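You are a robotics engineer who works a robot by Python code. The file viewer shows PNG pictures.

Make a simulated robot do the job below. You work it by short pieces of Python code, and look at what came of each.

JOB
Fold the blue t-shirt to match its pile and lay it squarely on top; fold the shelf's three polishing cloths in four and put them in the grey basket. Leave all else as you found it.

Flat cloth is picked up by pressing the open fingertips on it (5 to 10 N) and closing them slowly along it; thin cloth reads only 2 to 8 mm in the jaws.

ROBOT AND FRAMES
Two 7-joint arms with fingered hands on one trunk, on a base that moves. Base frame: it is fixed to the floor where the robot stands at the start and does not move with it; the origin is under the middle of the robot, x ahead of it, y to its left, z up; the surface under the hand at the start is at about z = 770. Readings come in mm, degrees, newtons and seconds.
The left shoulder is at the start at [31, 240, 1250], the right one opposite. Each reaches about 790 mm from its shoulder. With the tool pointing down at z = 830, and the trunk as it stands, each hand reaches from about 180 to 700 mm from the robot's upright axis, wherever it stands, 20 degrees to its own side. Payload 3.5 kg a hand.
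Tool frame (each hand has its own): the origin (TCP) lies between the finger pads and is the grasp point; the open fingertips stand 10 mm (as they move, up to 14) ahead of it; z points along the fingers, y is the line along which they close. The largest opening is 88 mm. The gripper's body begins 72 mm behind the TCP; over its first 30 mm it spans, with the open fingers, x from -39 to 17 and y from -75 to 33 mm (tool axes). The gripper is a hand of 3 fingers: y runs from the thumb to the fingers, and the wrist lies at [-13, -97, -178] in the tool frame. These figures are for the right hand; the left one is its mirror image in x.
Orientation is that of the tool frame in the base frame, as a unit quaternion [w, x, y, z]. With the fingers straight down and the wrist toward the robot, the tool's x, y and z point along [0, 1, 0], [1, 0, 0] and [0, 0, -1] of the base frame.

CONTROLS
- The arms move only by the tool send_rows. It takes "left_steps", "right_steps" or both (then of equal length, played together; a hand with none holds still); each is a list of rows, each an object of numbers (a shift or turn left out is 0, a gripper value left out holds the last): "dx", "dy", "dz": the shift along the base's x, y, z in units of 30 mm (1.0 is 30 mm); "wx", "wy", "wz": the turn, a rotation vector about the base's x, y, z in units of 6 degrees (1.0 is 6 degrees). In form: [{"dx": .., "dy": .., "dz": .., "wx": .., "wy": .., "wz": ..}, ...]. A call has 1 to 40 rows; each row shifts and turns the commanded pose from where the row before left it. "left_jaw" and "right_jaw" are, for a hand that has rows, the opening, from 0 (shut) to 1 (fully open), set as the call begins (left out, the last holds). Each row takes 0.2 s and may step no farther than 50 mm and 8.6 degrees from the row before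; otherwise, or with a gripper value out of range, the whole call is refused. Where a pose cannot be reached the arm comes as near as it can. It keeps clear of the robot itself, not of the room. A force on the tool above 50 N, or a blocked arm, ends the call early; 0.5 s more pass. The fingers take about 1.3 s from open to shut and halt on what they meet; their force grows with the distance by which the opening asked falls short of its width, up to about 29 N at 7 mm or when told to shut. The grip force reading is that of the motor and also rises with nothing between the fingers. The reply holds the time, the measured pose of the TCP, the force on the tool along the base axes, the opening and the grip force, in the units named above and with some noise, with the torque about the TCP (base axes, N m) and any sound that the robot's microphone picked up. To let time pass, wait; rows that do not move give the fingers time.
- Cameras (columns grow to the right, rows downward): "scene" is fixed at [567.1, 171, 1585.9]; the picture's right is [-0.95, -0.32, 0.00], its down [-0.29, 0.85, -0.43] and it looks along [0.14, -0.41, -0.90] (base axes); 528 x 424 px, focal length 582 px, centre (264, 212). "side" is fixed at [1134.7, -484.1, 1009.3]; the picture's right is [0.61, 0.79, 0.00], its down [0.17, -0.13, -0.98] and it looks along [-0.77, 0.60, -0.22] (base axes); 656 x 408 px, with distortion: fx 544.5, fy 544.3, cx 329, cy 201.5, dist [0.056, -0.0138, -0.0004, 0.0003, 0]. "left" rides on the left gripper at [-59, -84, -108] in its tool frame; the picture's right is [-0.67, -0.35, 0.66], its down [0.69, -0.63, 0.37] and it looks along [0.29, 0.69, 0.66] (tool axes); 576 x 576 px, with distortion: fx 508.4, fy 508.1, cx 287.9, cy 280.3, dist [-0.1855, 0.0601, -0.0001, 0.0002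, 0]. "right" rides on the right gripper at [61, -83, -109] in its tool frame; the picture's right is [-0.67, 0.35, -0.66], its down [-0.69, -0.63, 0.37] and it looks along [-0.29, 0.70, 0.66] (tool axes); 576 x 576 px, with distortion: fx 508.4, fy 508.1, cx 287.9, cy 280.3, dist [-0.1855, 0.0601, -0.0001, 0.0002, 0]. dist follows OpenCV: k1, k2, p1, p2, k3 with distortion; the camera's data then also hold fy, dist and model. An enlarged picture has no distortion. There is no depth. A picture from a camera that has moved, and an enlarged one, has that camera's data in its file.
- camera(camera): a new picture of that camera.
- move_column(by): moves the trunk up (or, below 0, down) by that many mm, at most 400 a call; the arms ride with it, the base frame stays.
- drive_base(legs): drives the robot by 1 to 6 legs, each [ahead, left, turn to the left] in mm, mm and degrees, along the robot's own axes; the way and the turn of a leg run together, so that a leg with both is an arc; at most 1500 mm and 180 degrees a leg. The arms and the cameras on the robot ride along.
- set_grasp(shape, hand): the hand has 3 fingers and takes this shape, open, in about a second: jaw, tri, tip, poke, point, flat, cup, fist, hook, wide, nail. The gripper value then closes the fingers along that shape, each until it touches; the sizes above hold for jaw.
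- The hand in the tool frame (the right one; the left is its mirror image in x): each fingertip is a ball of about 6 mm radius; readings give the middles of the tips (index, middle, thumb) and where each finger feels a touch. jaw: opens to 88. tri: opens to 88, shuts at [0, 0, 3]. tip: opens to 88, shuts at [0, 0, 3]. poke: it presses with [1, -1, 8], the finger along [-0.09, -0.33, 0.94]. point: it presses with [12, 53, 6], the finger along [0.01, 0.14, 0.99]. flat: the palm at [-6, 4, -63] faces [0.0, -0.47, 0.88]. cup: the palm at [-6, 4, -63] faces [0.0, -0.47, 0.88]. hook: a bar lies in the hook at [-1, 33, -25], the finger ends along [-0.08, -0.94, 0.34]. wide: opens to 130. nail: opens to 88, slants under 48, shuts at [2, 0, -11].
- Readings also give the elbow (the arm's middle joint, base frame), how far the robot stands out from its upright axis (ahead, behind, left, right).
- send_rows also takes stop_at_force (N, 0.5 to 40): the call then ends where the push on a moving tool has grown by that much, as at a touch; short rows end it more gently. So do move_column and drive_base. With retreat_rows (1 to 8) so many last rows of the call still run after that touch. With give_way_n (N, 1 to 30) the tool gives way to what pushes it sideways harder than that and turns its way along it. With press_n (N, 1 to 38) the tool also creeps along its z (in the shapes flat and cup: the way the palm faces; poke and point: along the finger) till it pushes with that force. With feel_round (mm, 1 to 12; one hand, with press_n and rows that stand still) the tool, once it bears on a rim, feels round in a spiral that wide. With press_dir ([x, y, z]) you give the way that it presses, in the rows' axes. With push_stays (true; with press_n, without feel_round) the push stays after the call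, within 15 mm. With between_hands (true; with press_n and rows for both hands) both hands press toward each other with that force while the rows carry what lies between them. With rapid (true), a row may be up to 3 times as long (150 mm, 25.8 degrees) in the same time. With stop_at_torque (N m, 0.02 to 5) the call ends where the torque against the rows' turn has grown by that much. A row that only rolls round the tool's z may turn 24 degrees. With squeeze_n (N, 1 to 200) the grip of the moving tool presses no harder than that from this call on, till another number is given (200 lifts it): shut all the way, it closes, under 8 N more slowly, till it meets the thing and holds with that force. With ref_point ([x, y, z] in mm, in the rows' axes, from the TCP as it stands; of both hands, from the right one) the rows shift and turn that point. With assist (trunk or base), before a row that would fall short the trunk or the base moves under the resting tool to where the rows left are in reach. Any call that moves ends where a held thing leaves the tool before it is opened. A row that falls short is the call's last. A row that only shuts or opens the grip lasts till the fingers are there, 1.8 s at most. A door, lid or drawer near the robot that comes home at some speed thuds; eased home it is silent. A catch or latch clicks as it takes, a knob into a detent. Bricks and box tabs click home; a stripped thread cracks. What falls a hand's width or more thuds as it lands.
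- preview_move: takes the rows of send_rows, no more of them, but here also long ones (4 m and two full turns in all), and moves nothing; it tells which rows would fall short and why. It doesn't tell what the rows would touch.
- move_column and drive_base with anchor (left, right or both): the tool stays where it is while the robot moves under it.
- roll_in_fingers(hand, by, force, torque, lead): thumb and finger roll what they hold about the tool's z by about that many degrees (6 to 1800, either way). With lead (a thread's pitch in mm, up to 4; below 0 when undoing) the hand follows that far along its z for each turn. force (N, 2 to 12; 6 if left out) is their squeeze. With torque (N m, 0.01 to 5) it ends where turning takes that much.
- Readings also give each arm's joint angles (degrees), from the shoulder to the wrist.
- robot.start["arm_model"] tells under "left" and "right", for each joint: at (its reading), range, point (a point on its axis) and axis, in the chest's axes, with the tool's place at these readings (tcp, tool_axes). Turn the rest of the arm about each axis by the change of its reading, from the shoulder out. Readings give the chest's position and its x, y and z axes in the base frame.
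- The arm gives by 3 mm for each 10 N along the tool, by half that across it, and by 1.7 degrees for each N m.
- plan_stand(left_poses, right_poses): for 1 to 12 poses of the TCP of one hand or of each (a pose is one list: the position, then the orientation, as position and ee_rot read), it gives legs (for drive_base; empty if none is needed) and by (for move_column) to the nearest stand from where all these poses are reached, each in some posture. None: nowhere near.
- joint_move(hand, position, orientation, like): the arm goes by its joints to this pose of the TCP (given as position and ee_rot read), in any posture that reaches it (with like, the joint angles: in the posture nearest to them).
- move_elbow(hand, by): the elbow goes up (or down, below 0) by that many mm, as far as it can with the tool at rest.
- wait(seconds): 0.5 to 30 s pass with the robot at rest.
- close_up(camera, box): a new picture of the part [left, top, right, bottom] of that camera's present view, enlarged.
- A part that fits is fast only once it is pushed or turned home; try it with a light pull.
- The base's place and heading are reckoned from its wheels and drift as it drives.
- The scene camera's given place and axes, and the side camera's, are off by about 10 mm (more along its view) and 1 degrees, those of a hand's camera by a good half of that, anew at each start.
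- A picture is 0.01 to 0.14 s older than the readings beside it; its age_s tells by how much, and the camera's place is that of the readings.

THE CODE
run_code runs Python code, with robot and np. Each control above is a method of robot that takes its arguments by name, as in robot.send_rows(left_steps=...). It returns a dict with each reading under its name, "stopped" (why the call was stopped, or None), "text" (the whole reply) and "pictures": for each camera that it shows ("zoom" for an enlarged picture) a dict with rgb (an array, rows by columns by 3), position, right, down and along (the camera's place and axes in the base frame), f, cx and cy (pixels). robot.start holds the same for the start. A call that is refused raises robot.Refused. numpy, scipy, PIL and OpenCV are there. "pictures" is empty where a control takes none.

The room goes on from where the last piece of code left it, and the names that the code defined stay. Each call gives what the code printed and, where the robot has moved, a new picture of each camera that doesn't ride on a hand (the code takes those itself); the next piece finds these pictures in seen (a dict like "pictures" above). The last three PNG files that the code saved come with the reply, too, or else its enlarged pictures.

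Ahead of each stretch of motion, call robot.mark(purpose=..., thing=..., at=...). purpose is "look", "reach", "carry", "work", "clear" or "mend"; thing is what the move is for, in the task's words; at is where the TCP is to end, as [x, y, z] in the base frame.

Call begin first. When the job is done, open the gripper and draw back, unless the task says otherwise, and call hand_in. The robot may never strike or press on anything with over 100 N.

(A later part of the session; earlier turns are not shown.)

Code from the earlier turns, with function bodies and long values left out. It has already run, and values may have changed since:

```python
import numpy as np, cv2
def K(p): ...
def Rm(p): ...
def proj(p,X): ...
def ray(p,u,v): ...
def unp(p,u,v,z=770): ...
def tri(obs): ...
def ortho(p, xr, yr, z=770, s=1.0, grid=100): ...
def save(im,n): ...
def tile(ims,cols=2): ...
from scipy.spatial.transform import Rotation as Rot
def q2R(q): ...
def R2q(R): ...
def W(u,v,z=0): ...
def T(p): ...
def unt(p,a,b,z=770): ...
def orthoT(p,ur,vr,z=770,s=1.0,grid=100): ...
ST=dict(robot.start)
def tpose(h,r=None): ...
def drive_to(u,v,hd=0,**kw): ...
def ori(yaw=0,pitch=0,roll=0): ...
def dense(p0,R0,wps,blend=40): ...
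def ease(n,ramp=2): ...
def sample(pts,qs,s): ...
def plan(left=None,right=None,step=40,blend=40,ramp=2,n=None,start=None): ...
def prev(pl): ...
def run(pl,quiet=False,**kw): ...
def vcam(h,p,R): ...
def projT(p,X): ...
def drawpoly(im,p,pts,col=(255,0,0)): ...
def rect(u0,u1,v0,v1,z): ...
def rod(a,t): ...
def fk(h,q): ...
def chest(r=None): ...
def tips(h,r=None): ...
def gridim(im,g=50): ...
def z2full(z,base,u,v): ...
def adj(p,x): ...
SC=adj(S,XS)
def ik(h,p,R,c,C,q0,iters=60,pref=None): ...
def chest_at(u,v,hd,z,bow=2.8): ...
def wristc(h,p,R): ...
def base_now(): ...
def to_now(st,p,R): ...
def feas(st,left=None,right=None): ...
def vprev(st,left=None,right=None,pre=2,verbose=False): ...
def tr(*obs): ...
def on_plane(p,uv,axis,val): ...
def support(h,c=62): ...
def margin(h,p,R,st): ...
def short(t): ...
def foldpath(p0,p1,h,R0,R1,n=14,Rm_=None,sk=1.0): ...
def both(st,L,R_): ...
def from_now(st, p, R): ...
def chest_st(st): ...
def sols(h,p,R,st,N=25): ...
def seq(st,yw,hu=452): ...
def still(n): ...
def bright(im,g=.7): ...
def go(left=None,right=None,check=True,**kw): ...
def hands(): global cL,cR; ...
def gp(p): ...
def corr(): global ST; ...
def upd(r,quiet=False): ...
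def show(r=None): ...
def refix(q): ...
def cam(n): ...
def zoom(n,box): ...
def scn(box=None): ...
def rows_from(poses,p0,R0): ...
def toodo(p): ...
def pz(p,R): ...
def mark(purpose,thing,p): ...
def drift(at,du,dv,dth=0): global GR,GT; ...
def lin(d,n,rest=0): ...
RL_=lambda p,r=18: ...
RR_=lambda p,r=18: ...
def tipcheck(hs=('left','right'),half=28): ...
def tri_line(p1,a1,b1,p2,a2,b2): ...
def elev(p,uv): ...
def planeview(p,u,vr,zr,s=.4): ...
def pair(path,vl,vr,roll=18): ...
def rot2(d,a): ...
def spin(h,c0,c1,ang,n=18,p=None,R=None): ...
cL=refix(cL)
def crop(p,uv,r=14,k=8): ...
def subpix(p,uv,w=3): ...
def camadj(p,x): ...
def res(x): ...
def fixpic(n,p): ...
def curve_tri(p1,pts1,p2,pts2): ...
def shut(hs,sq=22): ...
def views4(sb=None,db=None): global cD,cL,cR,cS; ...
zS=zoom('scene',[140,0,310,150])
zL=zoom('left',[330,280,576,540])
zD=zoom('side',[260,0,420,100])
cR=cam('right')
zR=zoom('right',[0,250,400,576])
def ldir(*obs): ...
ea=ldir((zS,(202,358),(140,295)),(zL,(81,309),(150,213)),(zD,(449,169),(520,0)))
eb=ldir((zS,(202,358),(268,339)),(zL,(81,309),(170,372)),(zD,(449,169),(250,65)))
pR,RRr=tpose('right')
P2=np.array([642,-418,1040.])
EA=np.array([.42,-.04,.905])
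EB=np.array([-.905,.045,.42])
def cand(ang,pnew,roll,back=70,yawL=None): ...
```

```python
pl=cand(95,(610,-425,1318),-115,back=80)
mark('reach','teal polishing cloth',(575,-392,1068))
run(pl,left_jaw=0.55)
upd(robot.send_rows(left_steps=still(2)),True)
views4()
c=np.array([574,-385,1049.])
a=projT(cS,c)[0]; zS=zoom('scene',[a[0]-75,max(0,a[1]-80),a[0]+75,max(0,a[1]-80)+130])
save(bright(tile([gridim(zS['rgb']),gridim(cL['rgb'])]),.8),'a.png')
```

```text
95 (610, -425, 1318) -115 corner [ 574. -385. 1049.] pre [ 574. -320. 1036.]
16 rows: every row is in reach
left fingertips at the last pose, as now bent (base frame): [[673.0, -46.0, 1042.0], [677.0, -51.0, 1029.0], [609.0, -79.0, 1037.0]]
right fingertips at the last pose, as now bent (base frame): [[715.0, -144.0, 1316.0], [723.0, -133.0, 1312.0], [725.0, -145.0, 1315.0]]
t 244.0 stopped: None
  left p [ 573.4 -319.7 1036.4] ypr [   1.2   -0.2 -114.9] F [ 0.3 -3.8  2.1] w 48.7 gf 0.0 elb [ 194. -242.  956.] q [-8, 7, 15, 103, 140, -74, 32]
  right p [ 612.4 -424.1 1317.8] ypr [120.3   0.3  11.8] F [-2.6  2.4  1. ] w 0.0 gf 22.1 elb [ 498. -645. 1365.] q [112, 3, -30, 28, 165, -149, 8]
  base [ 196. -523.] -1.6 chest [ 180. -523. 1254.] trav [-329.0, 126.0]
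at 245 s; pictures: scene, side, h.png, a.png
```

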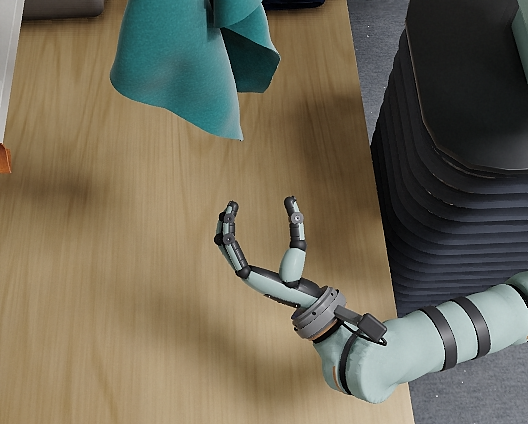

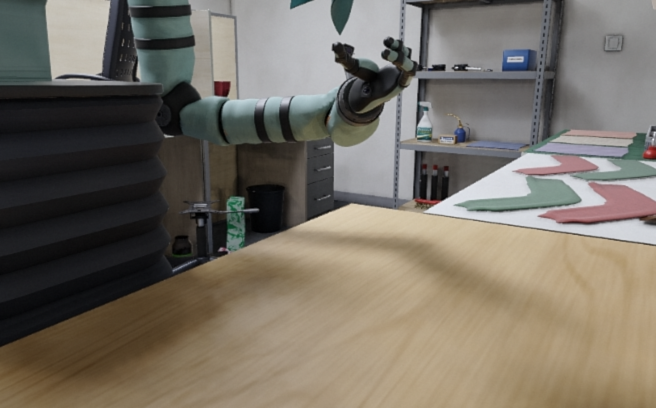

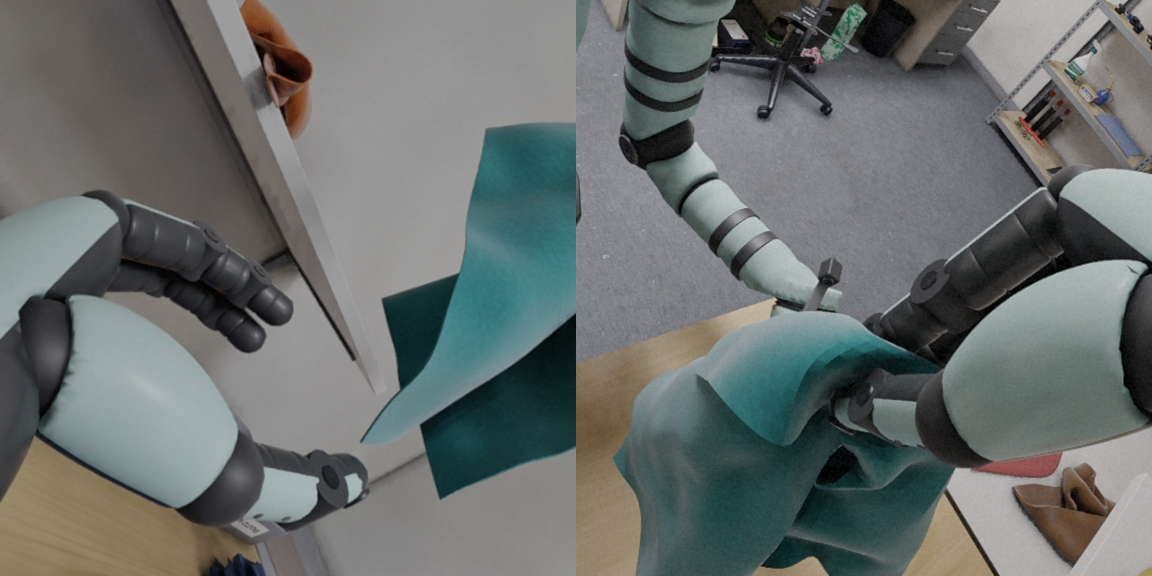

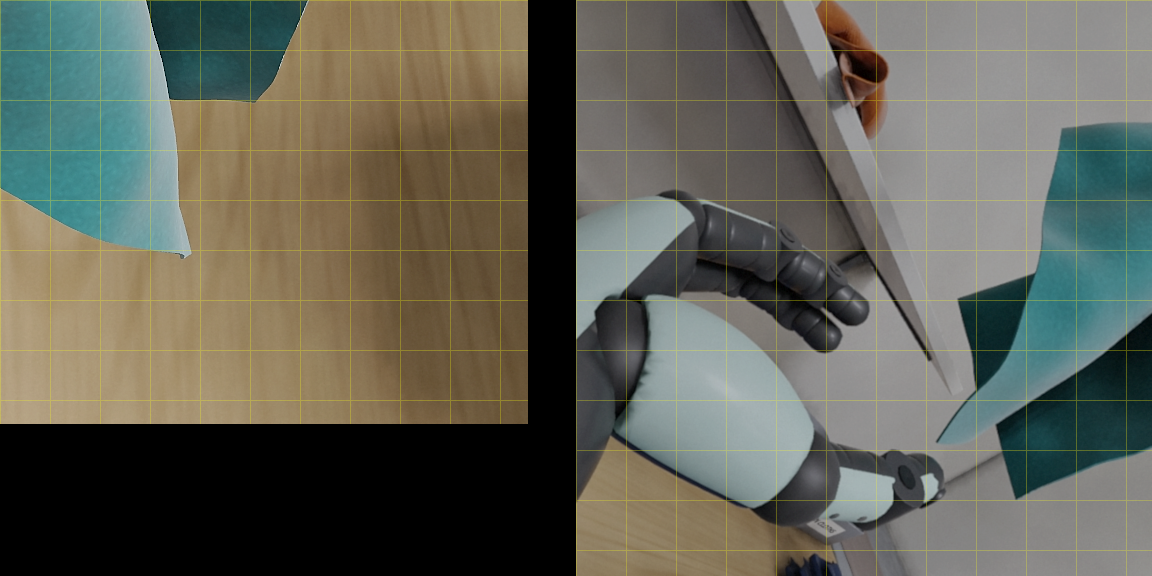

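```python
views4()
zS=zoom('scene',[100,0,300,160]); zL=zoom('left',[300,100,576,520]); zD=zoom('side',[270,0,400,80]); zR=zoom('right',[0,280,400,576])
save(bright(tile([gridim(zS['rgb']),gridim(zL['rgb'])]),.8),'a.png'); save(bright(tile([gridim(zD['rgb']),gridim(zR['rgb'])]),.7),'b.png')
for X in [(574,-385,1049),(555,-434,1059),(635,-476,1093)]:
    print([projT(p,X).round()[0] for p in (zS,zL,zD,zR)])
```

```text
[array([439., 376.]), array([267., 461.]), array([252., 200.]), array([190., 356.])]
[array([476., 265.]), array([347., 551.]), array([ 30., 132.]), array([ 87., 362.])]
[array([282., 145.]), array([323., 381.]), array([ 287., -141.]), array([ 68., 578.])]
at 245 s; pictures: h.png, a.png, b.png
```

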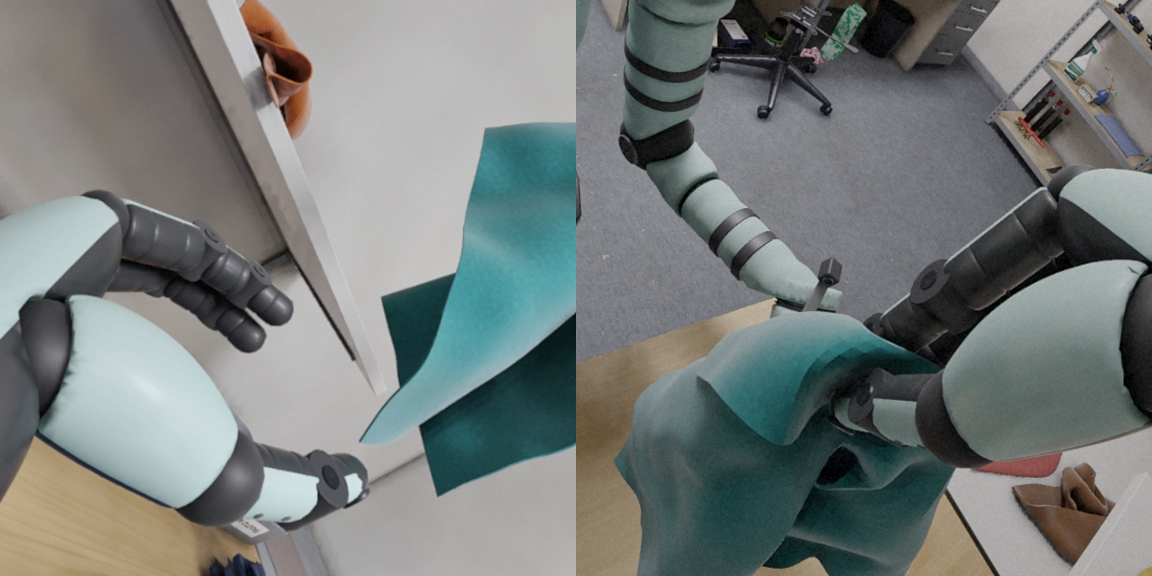

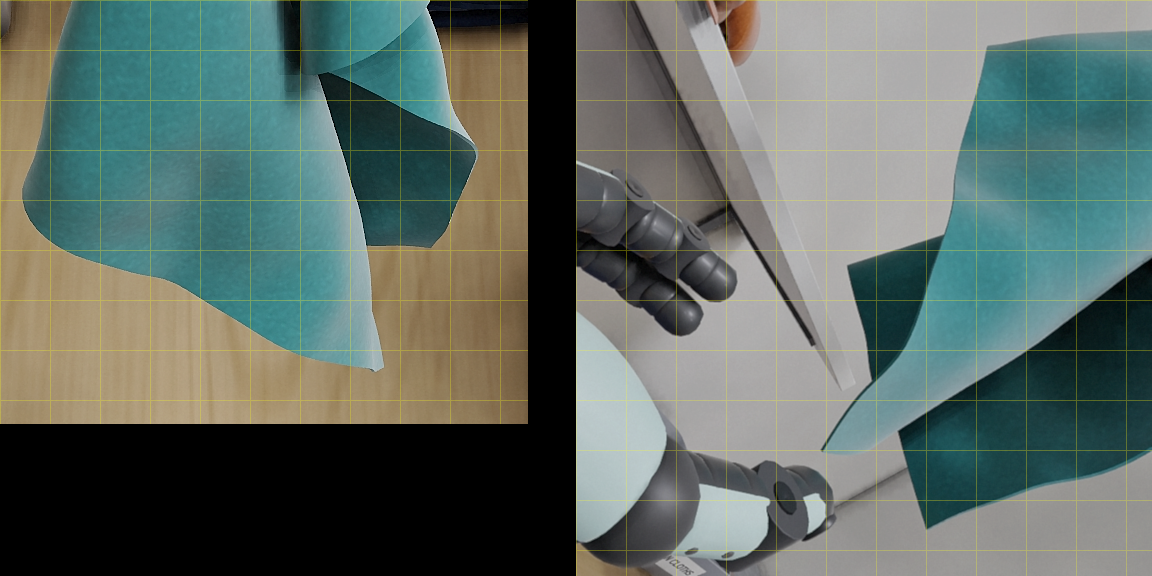

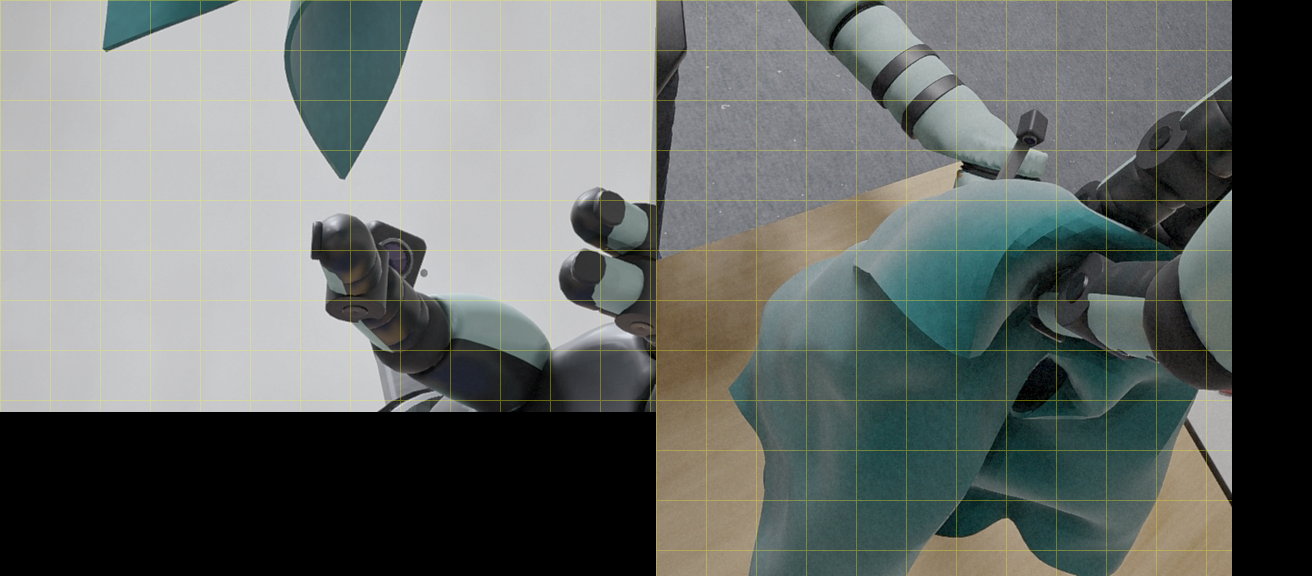

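```python
print('Q1',tr((zS,378,371),(zL,246,450)),tr((zS,378,371),(zL,246,450),(zD,344,179)))
print('Q2',tr((zS,432,247),(zL,351,528)),tr((zS,432,247),(zL,351,528),(zD,104,50)))
print('Q3',tr((zS,25,205),(zL,411,46)),tr((zL,411,46),(zR,73,388)))
print('Q4',tr((zL,272,266),(zR,73,388)),tr((zL,351,528),(zR,73,388)))
for a in [(300,355),(240,320),(165,278),(80,258),(40,235)]:
    best=min([tr((zS,*a),(zL,*b))+(b,) for b in [(270,412),(297,385),(325,355),(345,315),(360,270),(372,230),(378,190),(385,150),(395,110),(403,80),(411,46)]],key=lambda t:t[1][0]); print(a,best)
zS2=zoom('scene',[200,95,270,155]); zL2=zoom('left',[340,340,460,460]); zD2=zoom('side',[310,0,375,45])
save(bright(tile([gridim(zS2['rgb']),gridim(zL2['rgb'])]),.8),'a.png'); save(bright(zD2['rgb'],.6),'b.png')
print(tips('left'))
```

```text
Q1 (array([ 593.6, -396.9, 1043.2]), array([7.2, 7.2])) (array([ 594.9, -393.2, 1047.7]), array([ 5.8, 10. ,  5.8]))
Q2 (array([ 568.7, -443.2, 1063.9]), array([5.3, 5.3])) (array([ 570.1, -438.7, 1068.3]), array([3.9, 8.5, 5.7]))
Q3 (array([ 709. , -373.2, 1194.2]), array([5.6, 5.6])) (array([ 625.8, -405.5, 1169.7]), array([73.1, 73.1]))
Q4 (array([ 605.8, -419.5, 1088.5]), array([47.7, 47.7])) (array([ 564.2, -444.8, 1065.1]), array([0.5, 0.5]))
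(300, 355) (array([ 627.2, -345. , 1130.8]), array([0.3, 0.3]), (385, 150))
(240, 320) (array([ 646.7, -350.1, 1147.9]), array([0., 0.]), (395, 110))
(165, 278) (array([ 669.5, -358.1, 1165.7]), array([1.6, 1.6]), (403, 80))
(80, 258) (array([ 692.5, -359.2, 1182.6]), array([5.7, 5.7]), (411, 46))
(40, 235) (array([ 703.5, -366.3, 1188.9]), array([7.5, 7.5]), (411, 46))
[[ 604.00392267 -319.8132304  1042.74452214]
 [ 603.27183745 -325.25185612 1028.94070378]
 [ 541.77466382 -322.84584973 1037.23520613]]
at 245 s; pictures: a.png, b.png
```

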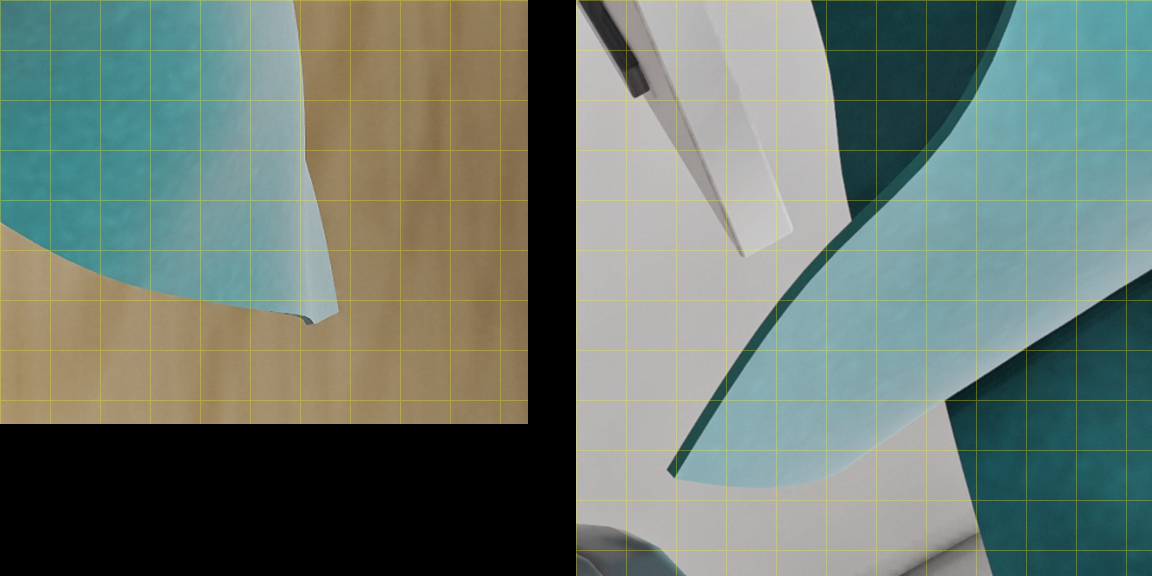

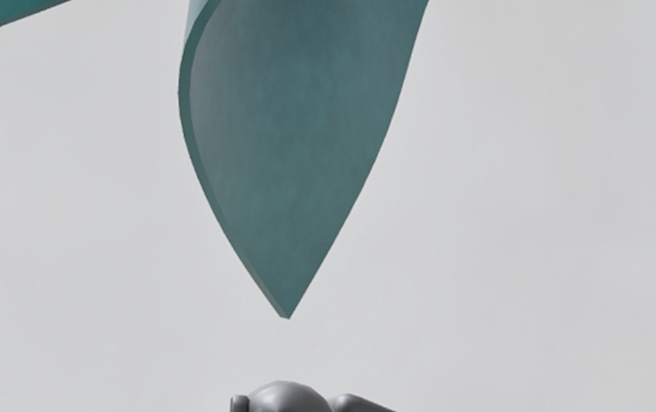

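```python
ea=ldir((zL2,(95,472),(170,355)),(zD2,(288,318),(350,205))); eb=ldir((zL2,(100,478),(200,487)),(zD2,(283,316),(215,205)))
print(ea,eb,np.degrees(np.arccos(ea[0]@eb[0])),np.cross(ea[0],eb[0]))
print(tr((zS2,312,322),(zL2,95,473)),tr((zD2,286,317),(zL2,95,473)),tr((zD2,286,317),(zS2,312,322)))
tipcheck(('left',))
```

```text
(array([0.196, 0.557, 0.807]), array([1.412, 0.071])) (array([-0.222, -0.63 ,  0.745]), array([1.414, 0.012])) 78.06552026241556 [ 9.23375e-01 -3.25174e-01  1.74000e-04]
(array([ 594.6, -397.6, 1042.8]), array([8., 8.])) (array([ 576.1, -363.2, 1049.7]), array([7.5, 7.5])) (array([ 599.5, -389.1, 1051.3]), array([2.3, 2.3]))
at 245 s; pictures: tc.png
```

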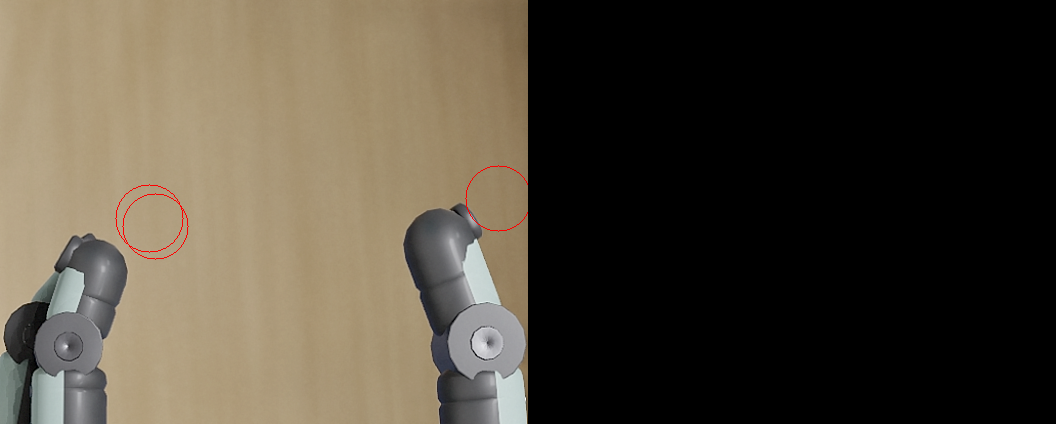

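```python
tp=tips('left'); uv=projT(SC,tp); half=28; c=uv.mean(0)
z=scn([c[0]-half*1.25-8,c[1]-half-6,c[0]+half*1.25+8,c[1]+half+6])
print(projT(z,tp))
print(on_plane(z,(438,245),2,tp[2][2])-tp[2], on_plane(z,(93,273),2,tp[0][2])-tp[0])
d=(on_plane(z,(438,245),2,tp[2][2])-tp[2]+on_plane(z,(93,273),2,tp[0][2])-tp[0])/2
drift(tp.mean(0),d[0],d[1],0)
zL2=refix(zL2); zL=refix(zL); zR=refix(zR)
print(tr((zS2,312,322),(zL2,95,473)), tr((zS,432,247),(zL,351,528)), tr((zS,432,247),(zR,73,388)),tr((zS,25,205),(zL,411,46)))
tipcheck(('left',)); show()
```

```text
[[149.1147243  218.77919982]
 [155.0655759  226.39072665]
 [498.68960451 198.33054239]]
[11.50695664  8.59177557  0.        ] [10.25184524 10.01276392  0.        ]
(array([ 600.4, -392.7, 1044.5]), array([1.3, 1.3])) (array([ 574.7, -439.2, 1065.7]), array([1., 1.])) (array([ 575.1, -436.3, 1069.7]), array([1.1, 1.1])) (array([ 713.1, -366.7, 1195. ]), array([1.2, 1.2]))
t 244.5 stopped: None
  left p [ 584.2 -310.1 1036.4] ypr [   1.2   -0.2 -114.9] F [ 1.6 -2.6  3. ] w 48.7 gf 0.0 elb [ 205. -232.  956.] q [-8, 7, 15, 103, 140, -74, 32]
  right p [ 622.9 -414.6 1318.4] ypr [120.1   0.4  11.8] F [-2.2  2.7  1.1] w 0.0 gf 22.3 elb [ 509. -636. 1365.] q [112, 3, -30, 28, 165, -149, 8]
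  base [ 207. -514.] -1.6 chest [ 191. -513. 1254.] trav [-329.0, 126.0]
at 245 s; pictures: tc.png
```

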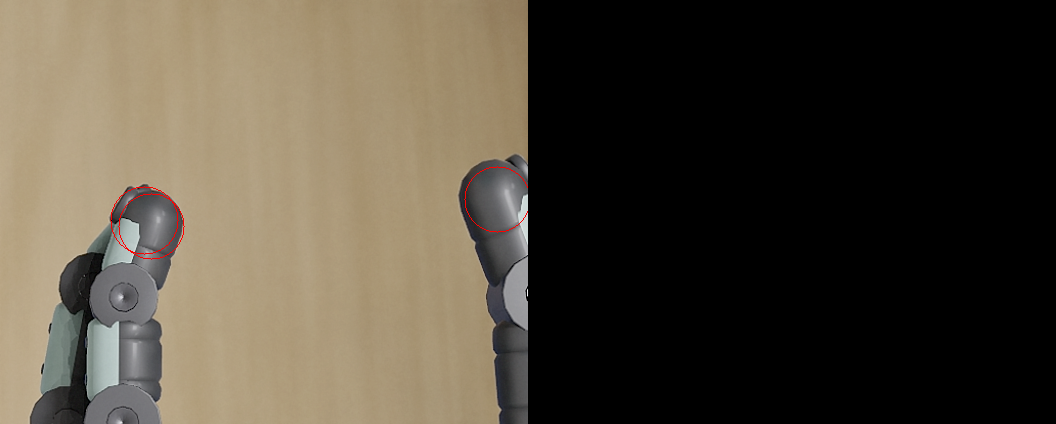

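```python
Rg=ori(-6,0,-128); g=np.array([601,-393,1069.]); pre=g-35*Rg.apply([0,0,1])
pl=plan(left=[(pre,Rg),(g,Rg)],step=25,blend=20); r=prev(pl)
if 'every row' in r['text']:
    mark('reach','teal polishing cloth',g)
    run(pl); 
    views4(); zS=zoom('scene',[190,70,310,170]); zD=zoom('side',[290,0,420,80])
    save(bright(tile([zS['rgb'],cL['rgb'],zD['rgb']],3),.7),'h.png')
```

```text
7 rows: every row is in reach
left fingertips at the last pose, as now bent (base frame): [[719.0, -119.0, 1074.0], [722.0, -127.0, 1063.0], [662.0, -141.0, 1070.0]]
t 247.4 stopped: None
  left p [ 600.9 -393.7 1068.8] ypr [  -6.     0.2 -127.8] F [ 1.3 -4.3  3. ] w 48.7 gf 0.0 elb [ 230. -281.  951.] q [-4, -2, 6, 102, 139, -70, 33]
  right p [ 623.1 -414.8 1318.4] ypr [120.1   0.4  11.8] F [-1.6  2.5  0.8] w 0.0 gf 22.3 elb [ 508. -635. 1365.] q [112, 3, -30, 28, 165, -149, 8]
  base [ 207. -514.] -1.6 chest [ 192. -514. 1254.] trav [-329.0, 126.0]
at 247 s; pictures: scene, side, h.png
```

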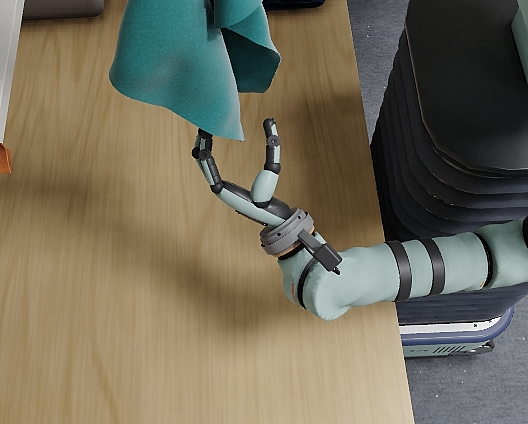

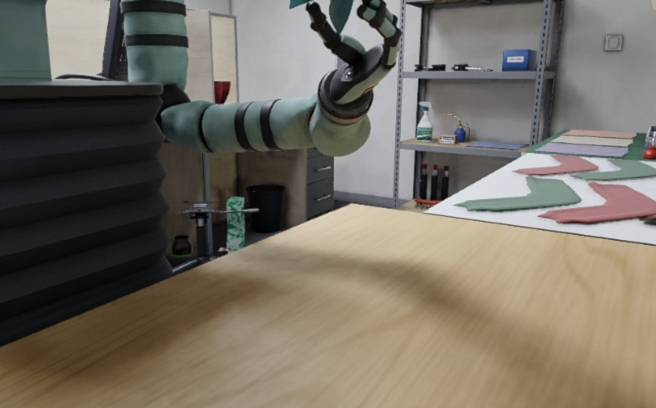

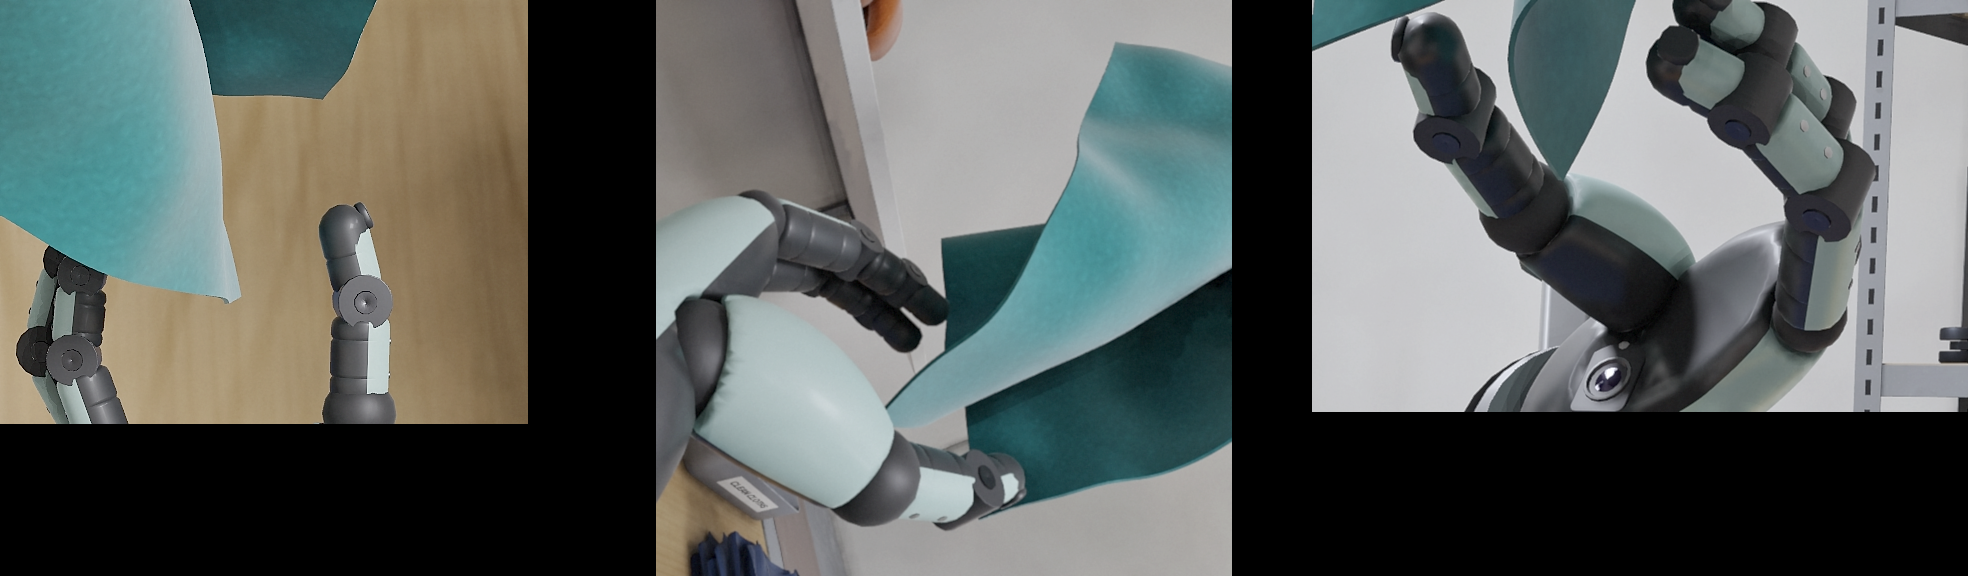

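```python
shut(['left'],22)
print(np.round(ST['left_fingertips'],1))
pl=plan(left=[((600,-320,1110),ori(0,0,-100)),((600,-285,1200),ori(0,0,-55))],right=[((615,-470,1290),ori(80,0,20)),((605,-490,1215),ori(35,0,40))]); r=prev(pl)
cL=cam('left'); save(bright(cL['rgb'],.7),'h.png')
```

```text
left w 0.0 gf 21.7 [[-4.5, 4.2, 4.3], [8.4, 3.4, 4.0], [0.0, -8.4, 3.8]] t 249.8
[[-4.5  4.2  4.3]
 [ 8.4  3.4  4. ]
 [ 0.  -8.4  3.8]]
15 rows: every row is in reach
left fingertips at the last pose, as now bent (base frame): [[651.0, -35.0, 1201.0], [647.0, -28.0, 1190.0], [639.0, -37.0, 1197.0]]
right fingertips at the last pose, as now bent (base frame): [[730.0, -212.0, 1216.0], [739.0, -218.0, 1206.0], [730.0, -221.0, 1212.0]]
at 250 s; pictures: scene, side, h.png
```

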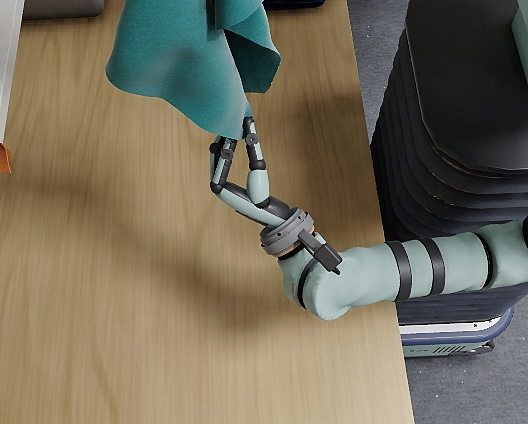

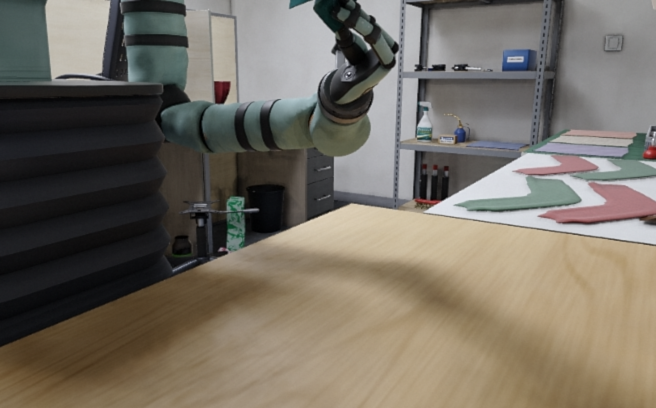

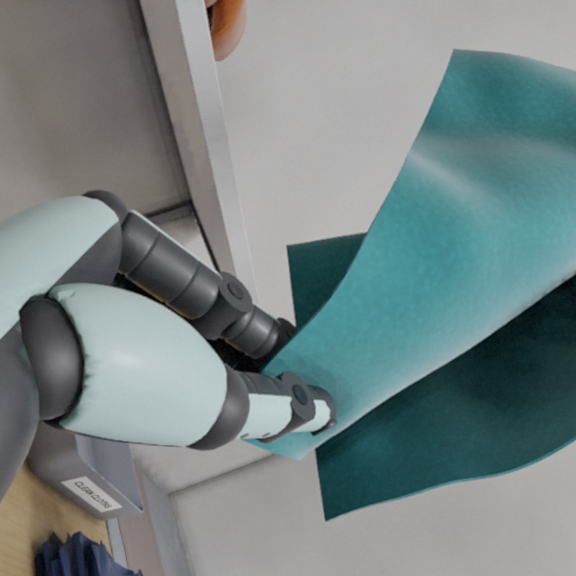

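```python
mark('work','teal polishing cloth',(600,-265,1235))
run(pl,quiet=True); print(ST['stopped'])
pl=plan(left=[((600,-265,1238),ori(0,0,-20))],right=[((600,-510,1205),ori(30,0,43)),((590,-560,1120),ori(12,0,62)),((580,-540,1000),ori(0,0,82))],ramp=3); r=prev(pl)
if 'every row' in r['text']:
    mark('reach','teal polishing cloth',(580,-540,1000))
    pl={k:still(3)+v+still(3) for k,v in pl.items()}
    run(pl,right_jaw=0.55,squeeze_n=200)
views4()
```

```text
None
11 rows: every row is in reach
left fingertips at the last pose, as now bent (base frame): [[642.0, -18.0, 1236.0], [632.0, -6.0, 1233.0], [631.0, -19.0, 1235.0]]
right fingertips at the last pose, as now bent (base frame): [[733.0, -268.0, 1004.0], [732.0, -269.0, 990.0], [727.0, -271.0, 1000.0]]
t 257.9 stopped: None
  left p [ 600.1 -265.3 1237.6] ypr [ -0.1   0.4 -20.1] F [ 1.1 -0.3 -1.6] w 0.0 gf 28.7 elb [ 321.   10. 1315.] q [41, 96, -9, 129, 118, -82, 85]
  right p [ 580.2 -541.3  999.8] ypr [-0.2 -0.4 82.1] F [-5.3  0.2  2. ] w 48.4 gf 0.0 elb [ 217. -815.  957.] q [-3, 13, -19, 117, 79, -45, 43]
  base [ 207. -514.] -1.6 chest [ 190. -514. 1254.] trav [-329.0, 126.0]
at 258 s; pictures: scene, side, h.png
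```

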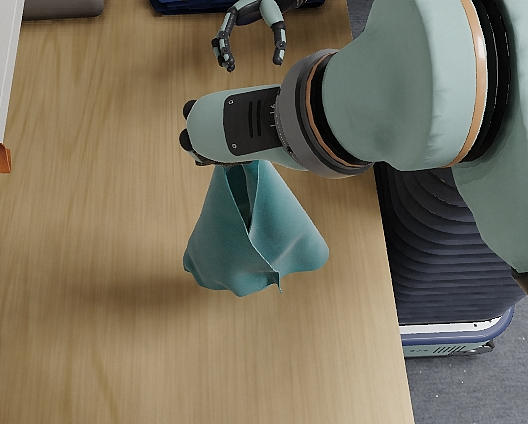

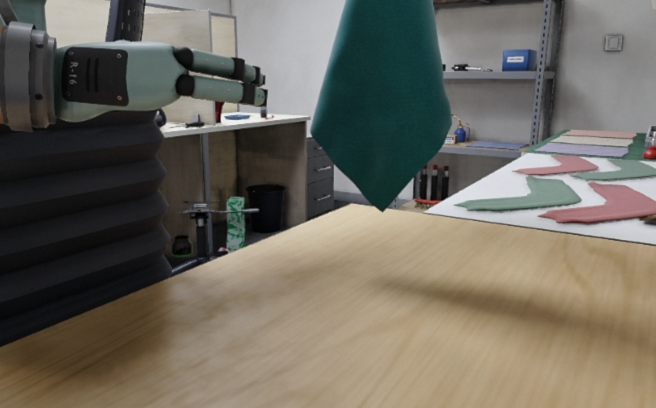

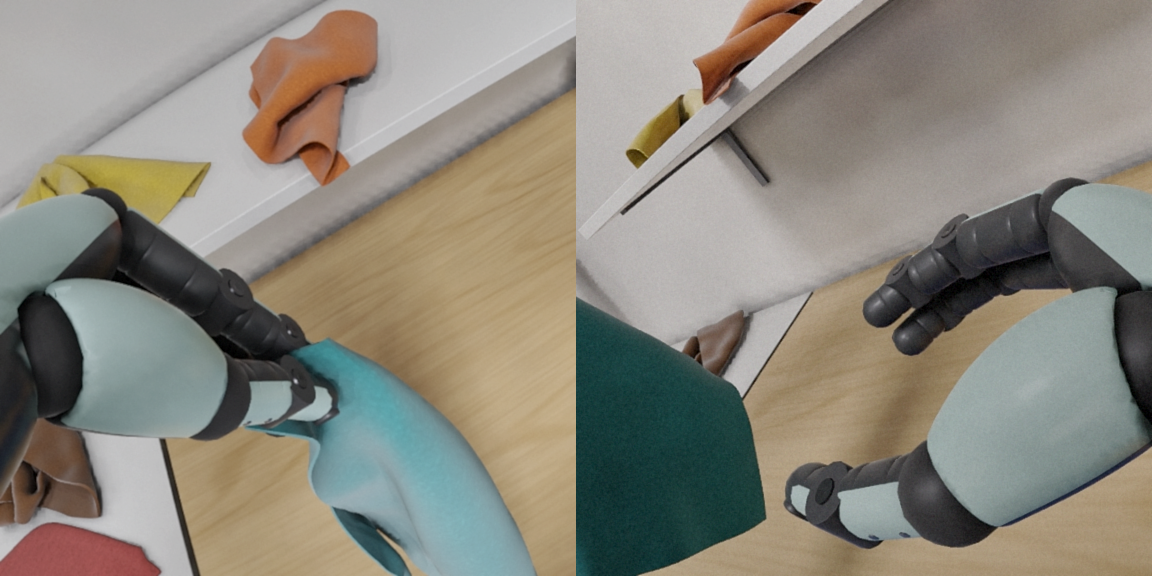

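```python
zS=zoom('scene',[165,150,345,310]); zD=zoom('side',[280,0,480,230]); zL=zoom('left',[230,320,560,576])
save(bright(tile([gridim(zS['rgb']),gridim(zD['rgb'])]),.6),'a.png'); save(bright(gridim(zL['rgb']),.8),'b.png')
```

```text
at 261 s; pictures: a.png, b.png
```

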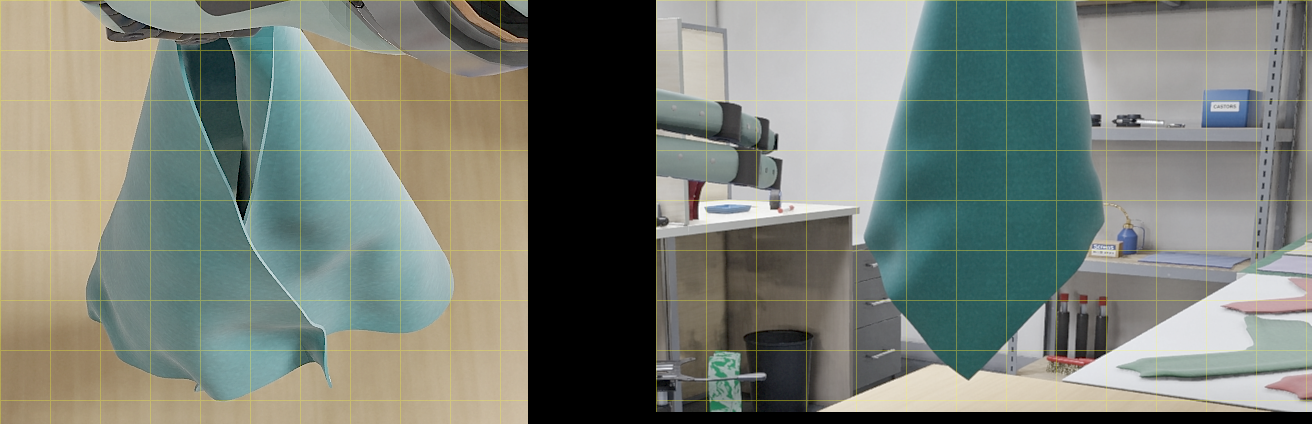

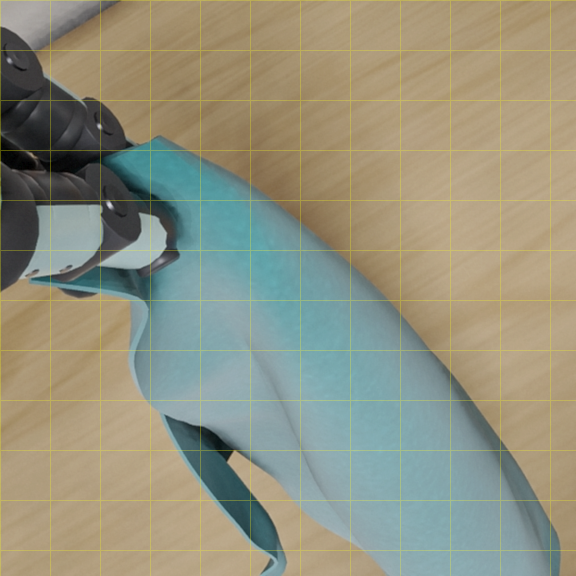

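```python
pL,RLl=tpose('left')
for z in (960,980,1000): 
    B=on_plane(zS,(330,385),2,z); print(B.round(),np.linalg.norm(B-pL), on_plane(zS,(322,328),2,z+30).round(),projT(cL,B).round())
print(tr((cD,384,211),(cR,189,519)), tr((cD,311,135),(cR,189,519)))
for pn in [(660,-400,1240),(700,-400,1240),(640,-340,1240)]:
  for yaw,roll in [(60,-20),(75,-20),(90,-20),(90,0),(110,-20)]:
    pl=plan(left=[(pn,ori(yaw,0,roll))]); t=robot.preview_move(**pl)['text']; print(pn,yaw,roll,t.split('\n')[0][:150])
```

```text
[ 568. -234.  960.] 281.1644935499742 [ 571. -250.  990.] [[420. 600.]]
[ 569. -228.  980.] 262.15383604016824 [ 571. -243. 1010.] [[407. 602.]]
[ 569. -222. 1000.] 243.46437735234994 [ 572. -236. 1030.] [[392. 604.]]
(array([ 615.9, -315.6,  858.9]), array([3.2, 3.2])) (array([ 580.1, -428.3,  946.2]), array([13.4, 13.4]))
(660, -400, 1240) 60 -20 every row is in reach
(660, -400, 1240) 75 -20 every row is in reach
(660, -400, 1240) 90 -20 every row is in reach
(660, -400, 1240) 90 0 left hand would fall short: row 14, 15 (row 14: joint 5, 7 at its end (1 is at the shoulder); short by 4.0 mm and 2.0 degrees; another posture of the 
(660, -400, 1240) 110 -20 left hand would fall short: row 14, 15, 16, 17 (row 14: joint 3, 7 at its end (1 is at the shoulder); short by 3.0 mm and 4.0 degrees; another posture
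(700, -400, 1240) 60 -20 every row is in reach
(700, -400, 1240) 75 -20 every row is in reach
(700, -400, 1240) 90 -20 every row is in reach
(700, -400, 1240) 90 0 left hand would fall short: row 15 (row 15: joint 5, 7 at its end (1 is at the shoulder); short by 4.0 mm and 2.0 degrees; another posture of the arm 
(700, -400, 1240) 110 -20 left hand would fall short: row 15, 16, 17 (row 15: joint 3, 7 at its end (1 is at the shoulder); short by 9.0 mm and 7.0 degrees; another posture of 
(640, -340, 1240) 60 -20 every row is in reach
(640, -340, 1240) 75 -20 every row is in reach
(640, -340, 1240) 90 -20 left hand would fall short: row 13 (row 13: joint 3, 7 at its end (1 is at the shoulder); short by 3.0 mm and 4.0 degrees; another posture of the arm 
(640, -340, 1240) 90 0 every row is in reach
(640, -340, 1240) 110 -20 left hand would fall short: row 13, 14, 15, 16 (row 13: joint 3, 7 at its end (1 is at the shoulder); short by 5.0 mm and 7.0 degrees; another posture
at 262 s; pictures: scene, side
```

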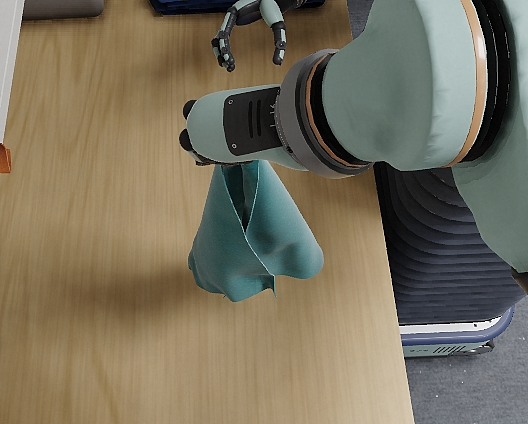

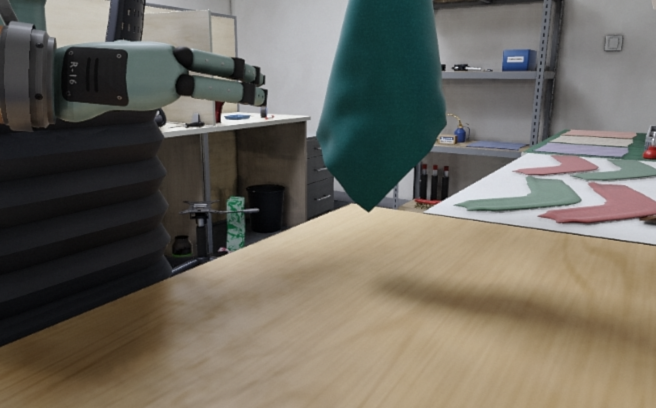

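```python
pl=plan(left=[((690,-380,1240),ori(88,0,-20))],right=[((580,-505,985),ori(-35,0,85))],ramp=4,step=36); r=prev(pl)
if 'every row' in r['text']:
    mark('reach','teal polishing cloth',(580,-505,985))
    run({k:v+still(4) for k,v in pl.items()})
views4()
```

```text
18 rows: every row is in reach
left fingertips at the last pose, as now bent (base frame): [[771.0, -74.0, 1239.0], [761.0, -89.0, 1238.0], [773.0, -84.0, 1237.0]]
right fingertips at the last pose, as now bent (base frame): [[748.0, -240.0, 990.0], [748.0, -241.0, 976.0], [688.0, -230.0, 985.0]]
t 268.5 stopped: None
  left p [ 689.4 -380.1 1240.3] ypr [ 87.9  -0.2 -19.8] F [ 3.8 -5.1 -1.1] w 0.0 gf 29.0 elb [ 398. -342. 1544.] q [156, 26, -146, 98, 151, -81, 173]
  right p [ 580.2 -504.   984.9] ypr [-34.9   0.4  85.1] F [-4.5  0.   3.8] w 48.4 gf 0.0 elb [ 181. -780.  954.] q [-9, 9, -44, 117, -47, -32, 148]
  base [ 207. -514.] -1.6 chest [ 191. -515. 1253.] trav [-329.0, 126.0]
at 269 s; pictures: scene, side, h.png
```

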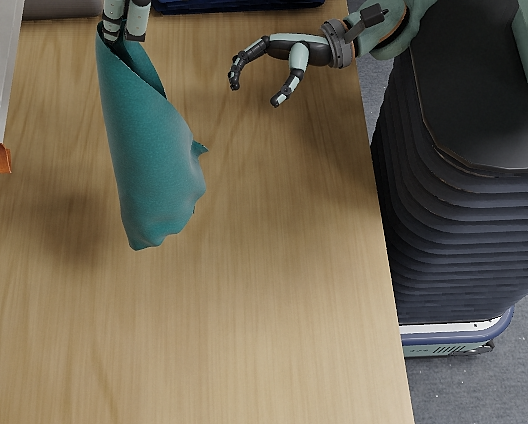

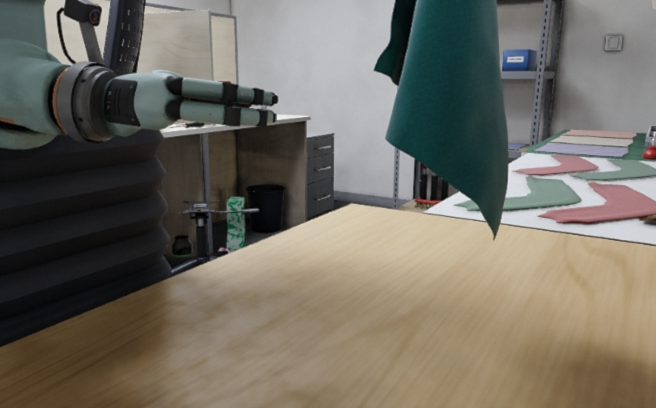

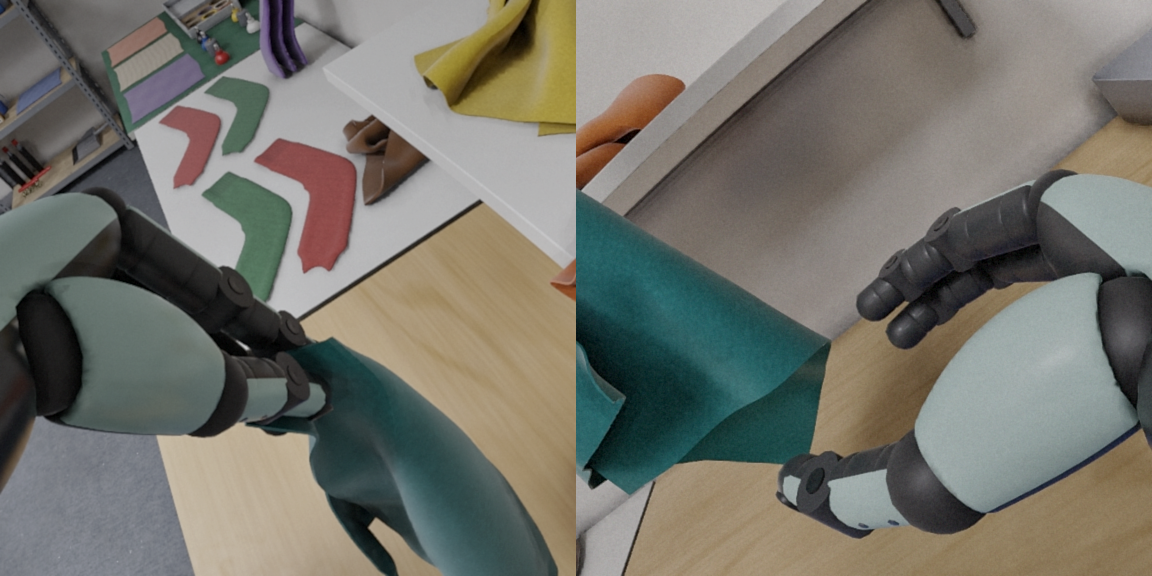

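```python
import time; time.sleep(3)
zS=zoom('scene',[140,100,240,210]); zD=zoom('side',[350,10,450,110]); zR=zoom('right',[0,300,190,520])
save(bright(tile([gridim(zS['rgb']),gridim(zD['rgb'])]),.6),'a.png'); save(bright(gridim(zR['rgb']),.7),'b.png')
```

```text
at 270 s; pictures: a.png, b.png
```

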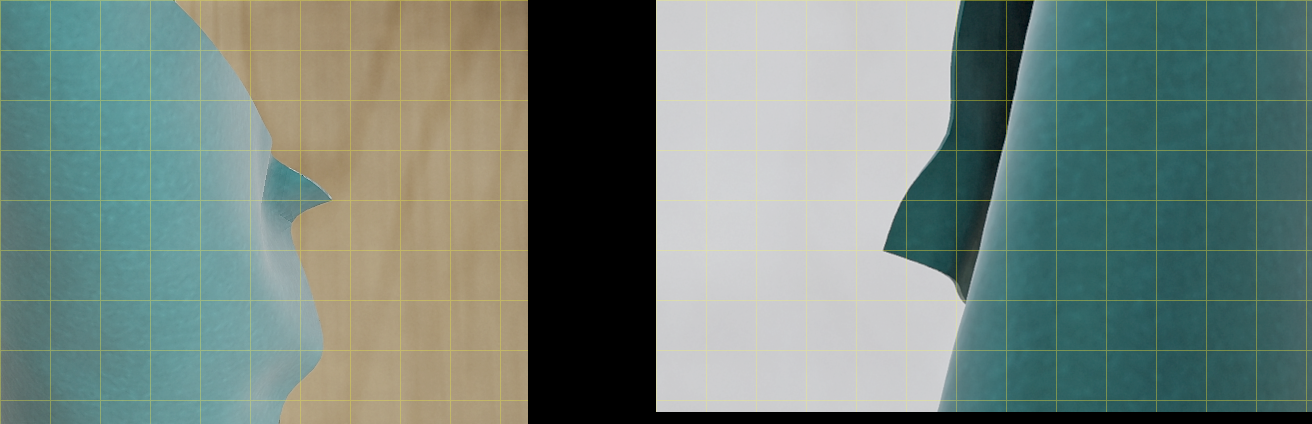

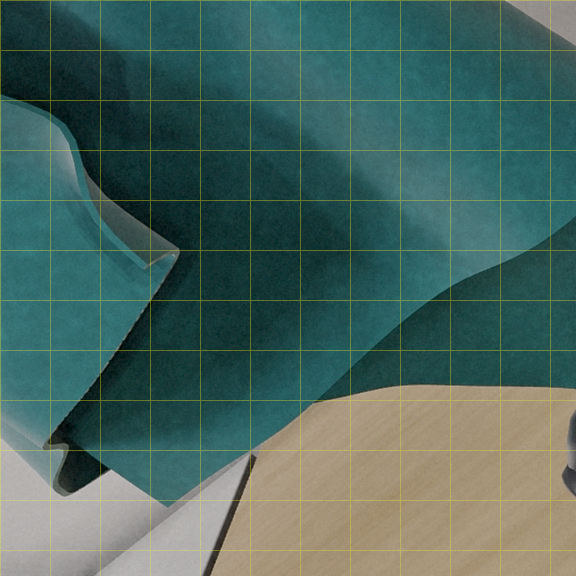

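```python
print(tr((zS,332,199),(zR,146,268)),tr((zS,332,199),(zD,227,250)),tr((zS,332,199),(zR,146,268),(zD,227,250)))
print('bend bottom edge',tr((zD,300,278),(zR,178,251)), 'bend side edge', tr((zD,292,135),(zR,70,135)),tr((zS,273,157),(zR,78,170)))
print(tr((zS,322,360),(zR,47,446)), tr((zS,292,222),(zR,178,251)))
e1=ldir((zS,(332,199),(300,173)),(zD,(227,250),(245,200)),(zR,(146,268),(100,215))); e2=ldir((zS,(332,199),(302,211)),(zD,(227,250),(290,273)),(zR,(146,268),(175,252)))
print(e1,e2,np.cross(e1[0],e2[0]))
print(tr((zD,295,30),(zR,5,97)))
```

```text
(array([ 642.7, -400.3, 1009.9]), array([0.9, 0.9])) (array([ 642.3, -396.8, 1017.2]), array([0.4, 0.4])) (array([ 642.7, -399.3, 1013.3]), array([0.4, 3.9, 4. ]))
bend bottom edge (array([ 658.2, -394.1, 1007.9]), array([3.3, 3.3])) bend side edge (array([ 657.9, -399.3, 1037.3]), array([4.6, 4.6])) (array([ 656.4, -400.4, 1029.9]), array([4.3, 4.3]))
(array([ 648.5, -353.5,  994.1]), array([0.1, 0.1])) (array([ 655.9, -396.1, 1005.3]), array([0.4, 0.4]))
(array([0.363, 0.074, 0.929]), array([1.402, 1.016, 0.045])) (array([ 0.933,  0.161, -0.322]), array([1.567, 0.737, 0.01 ])) [-0.173397  0.983643 -0.010599]
(array([ 657.6, -398.5, 1054.2]), array([9.7, 9.7]))
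at 270 s; pictures: none, as the robot has not moved
```

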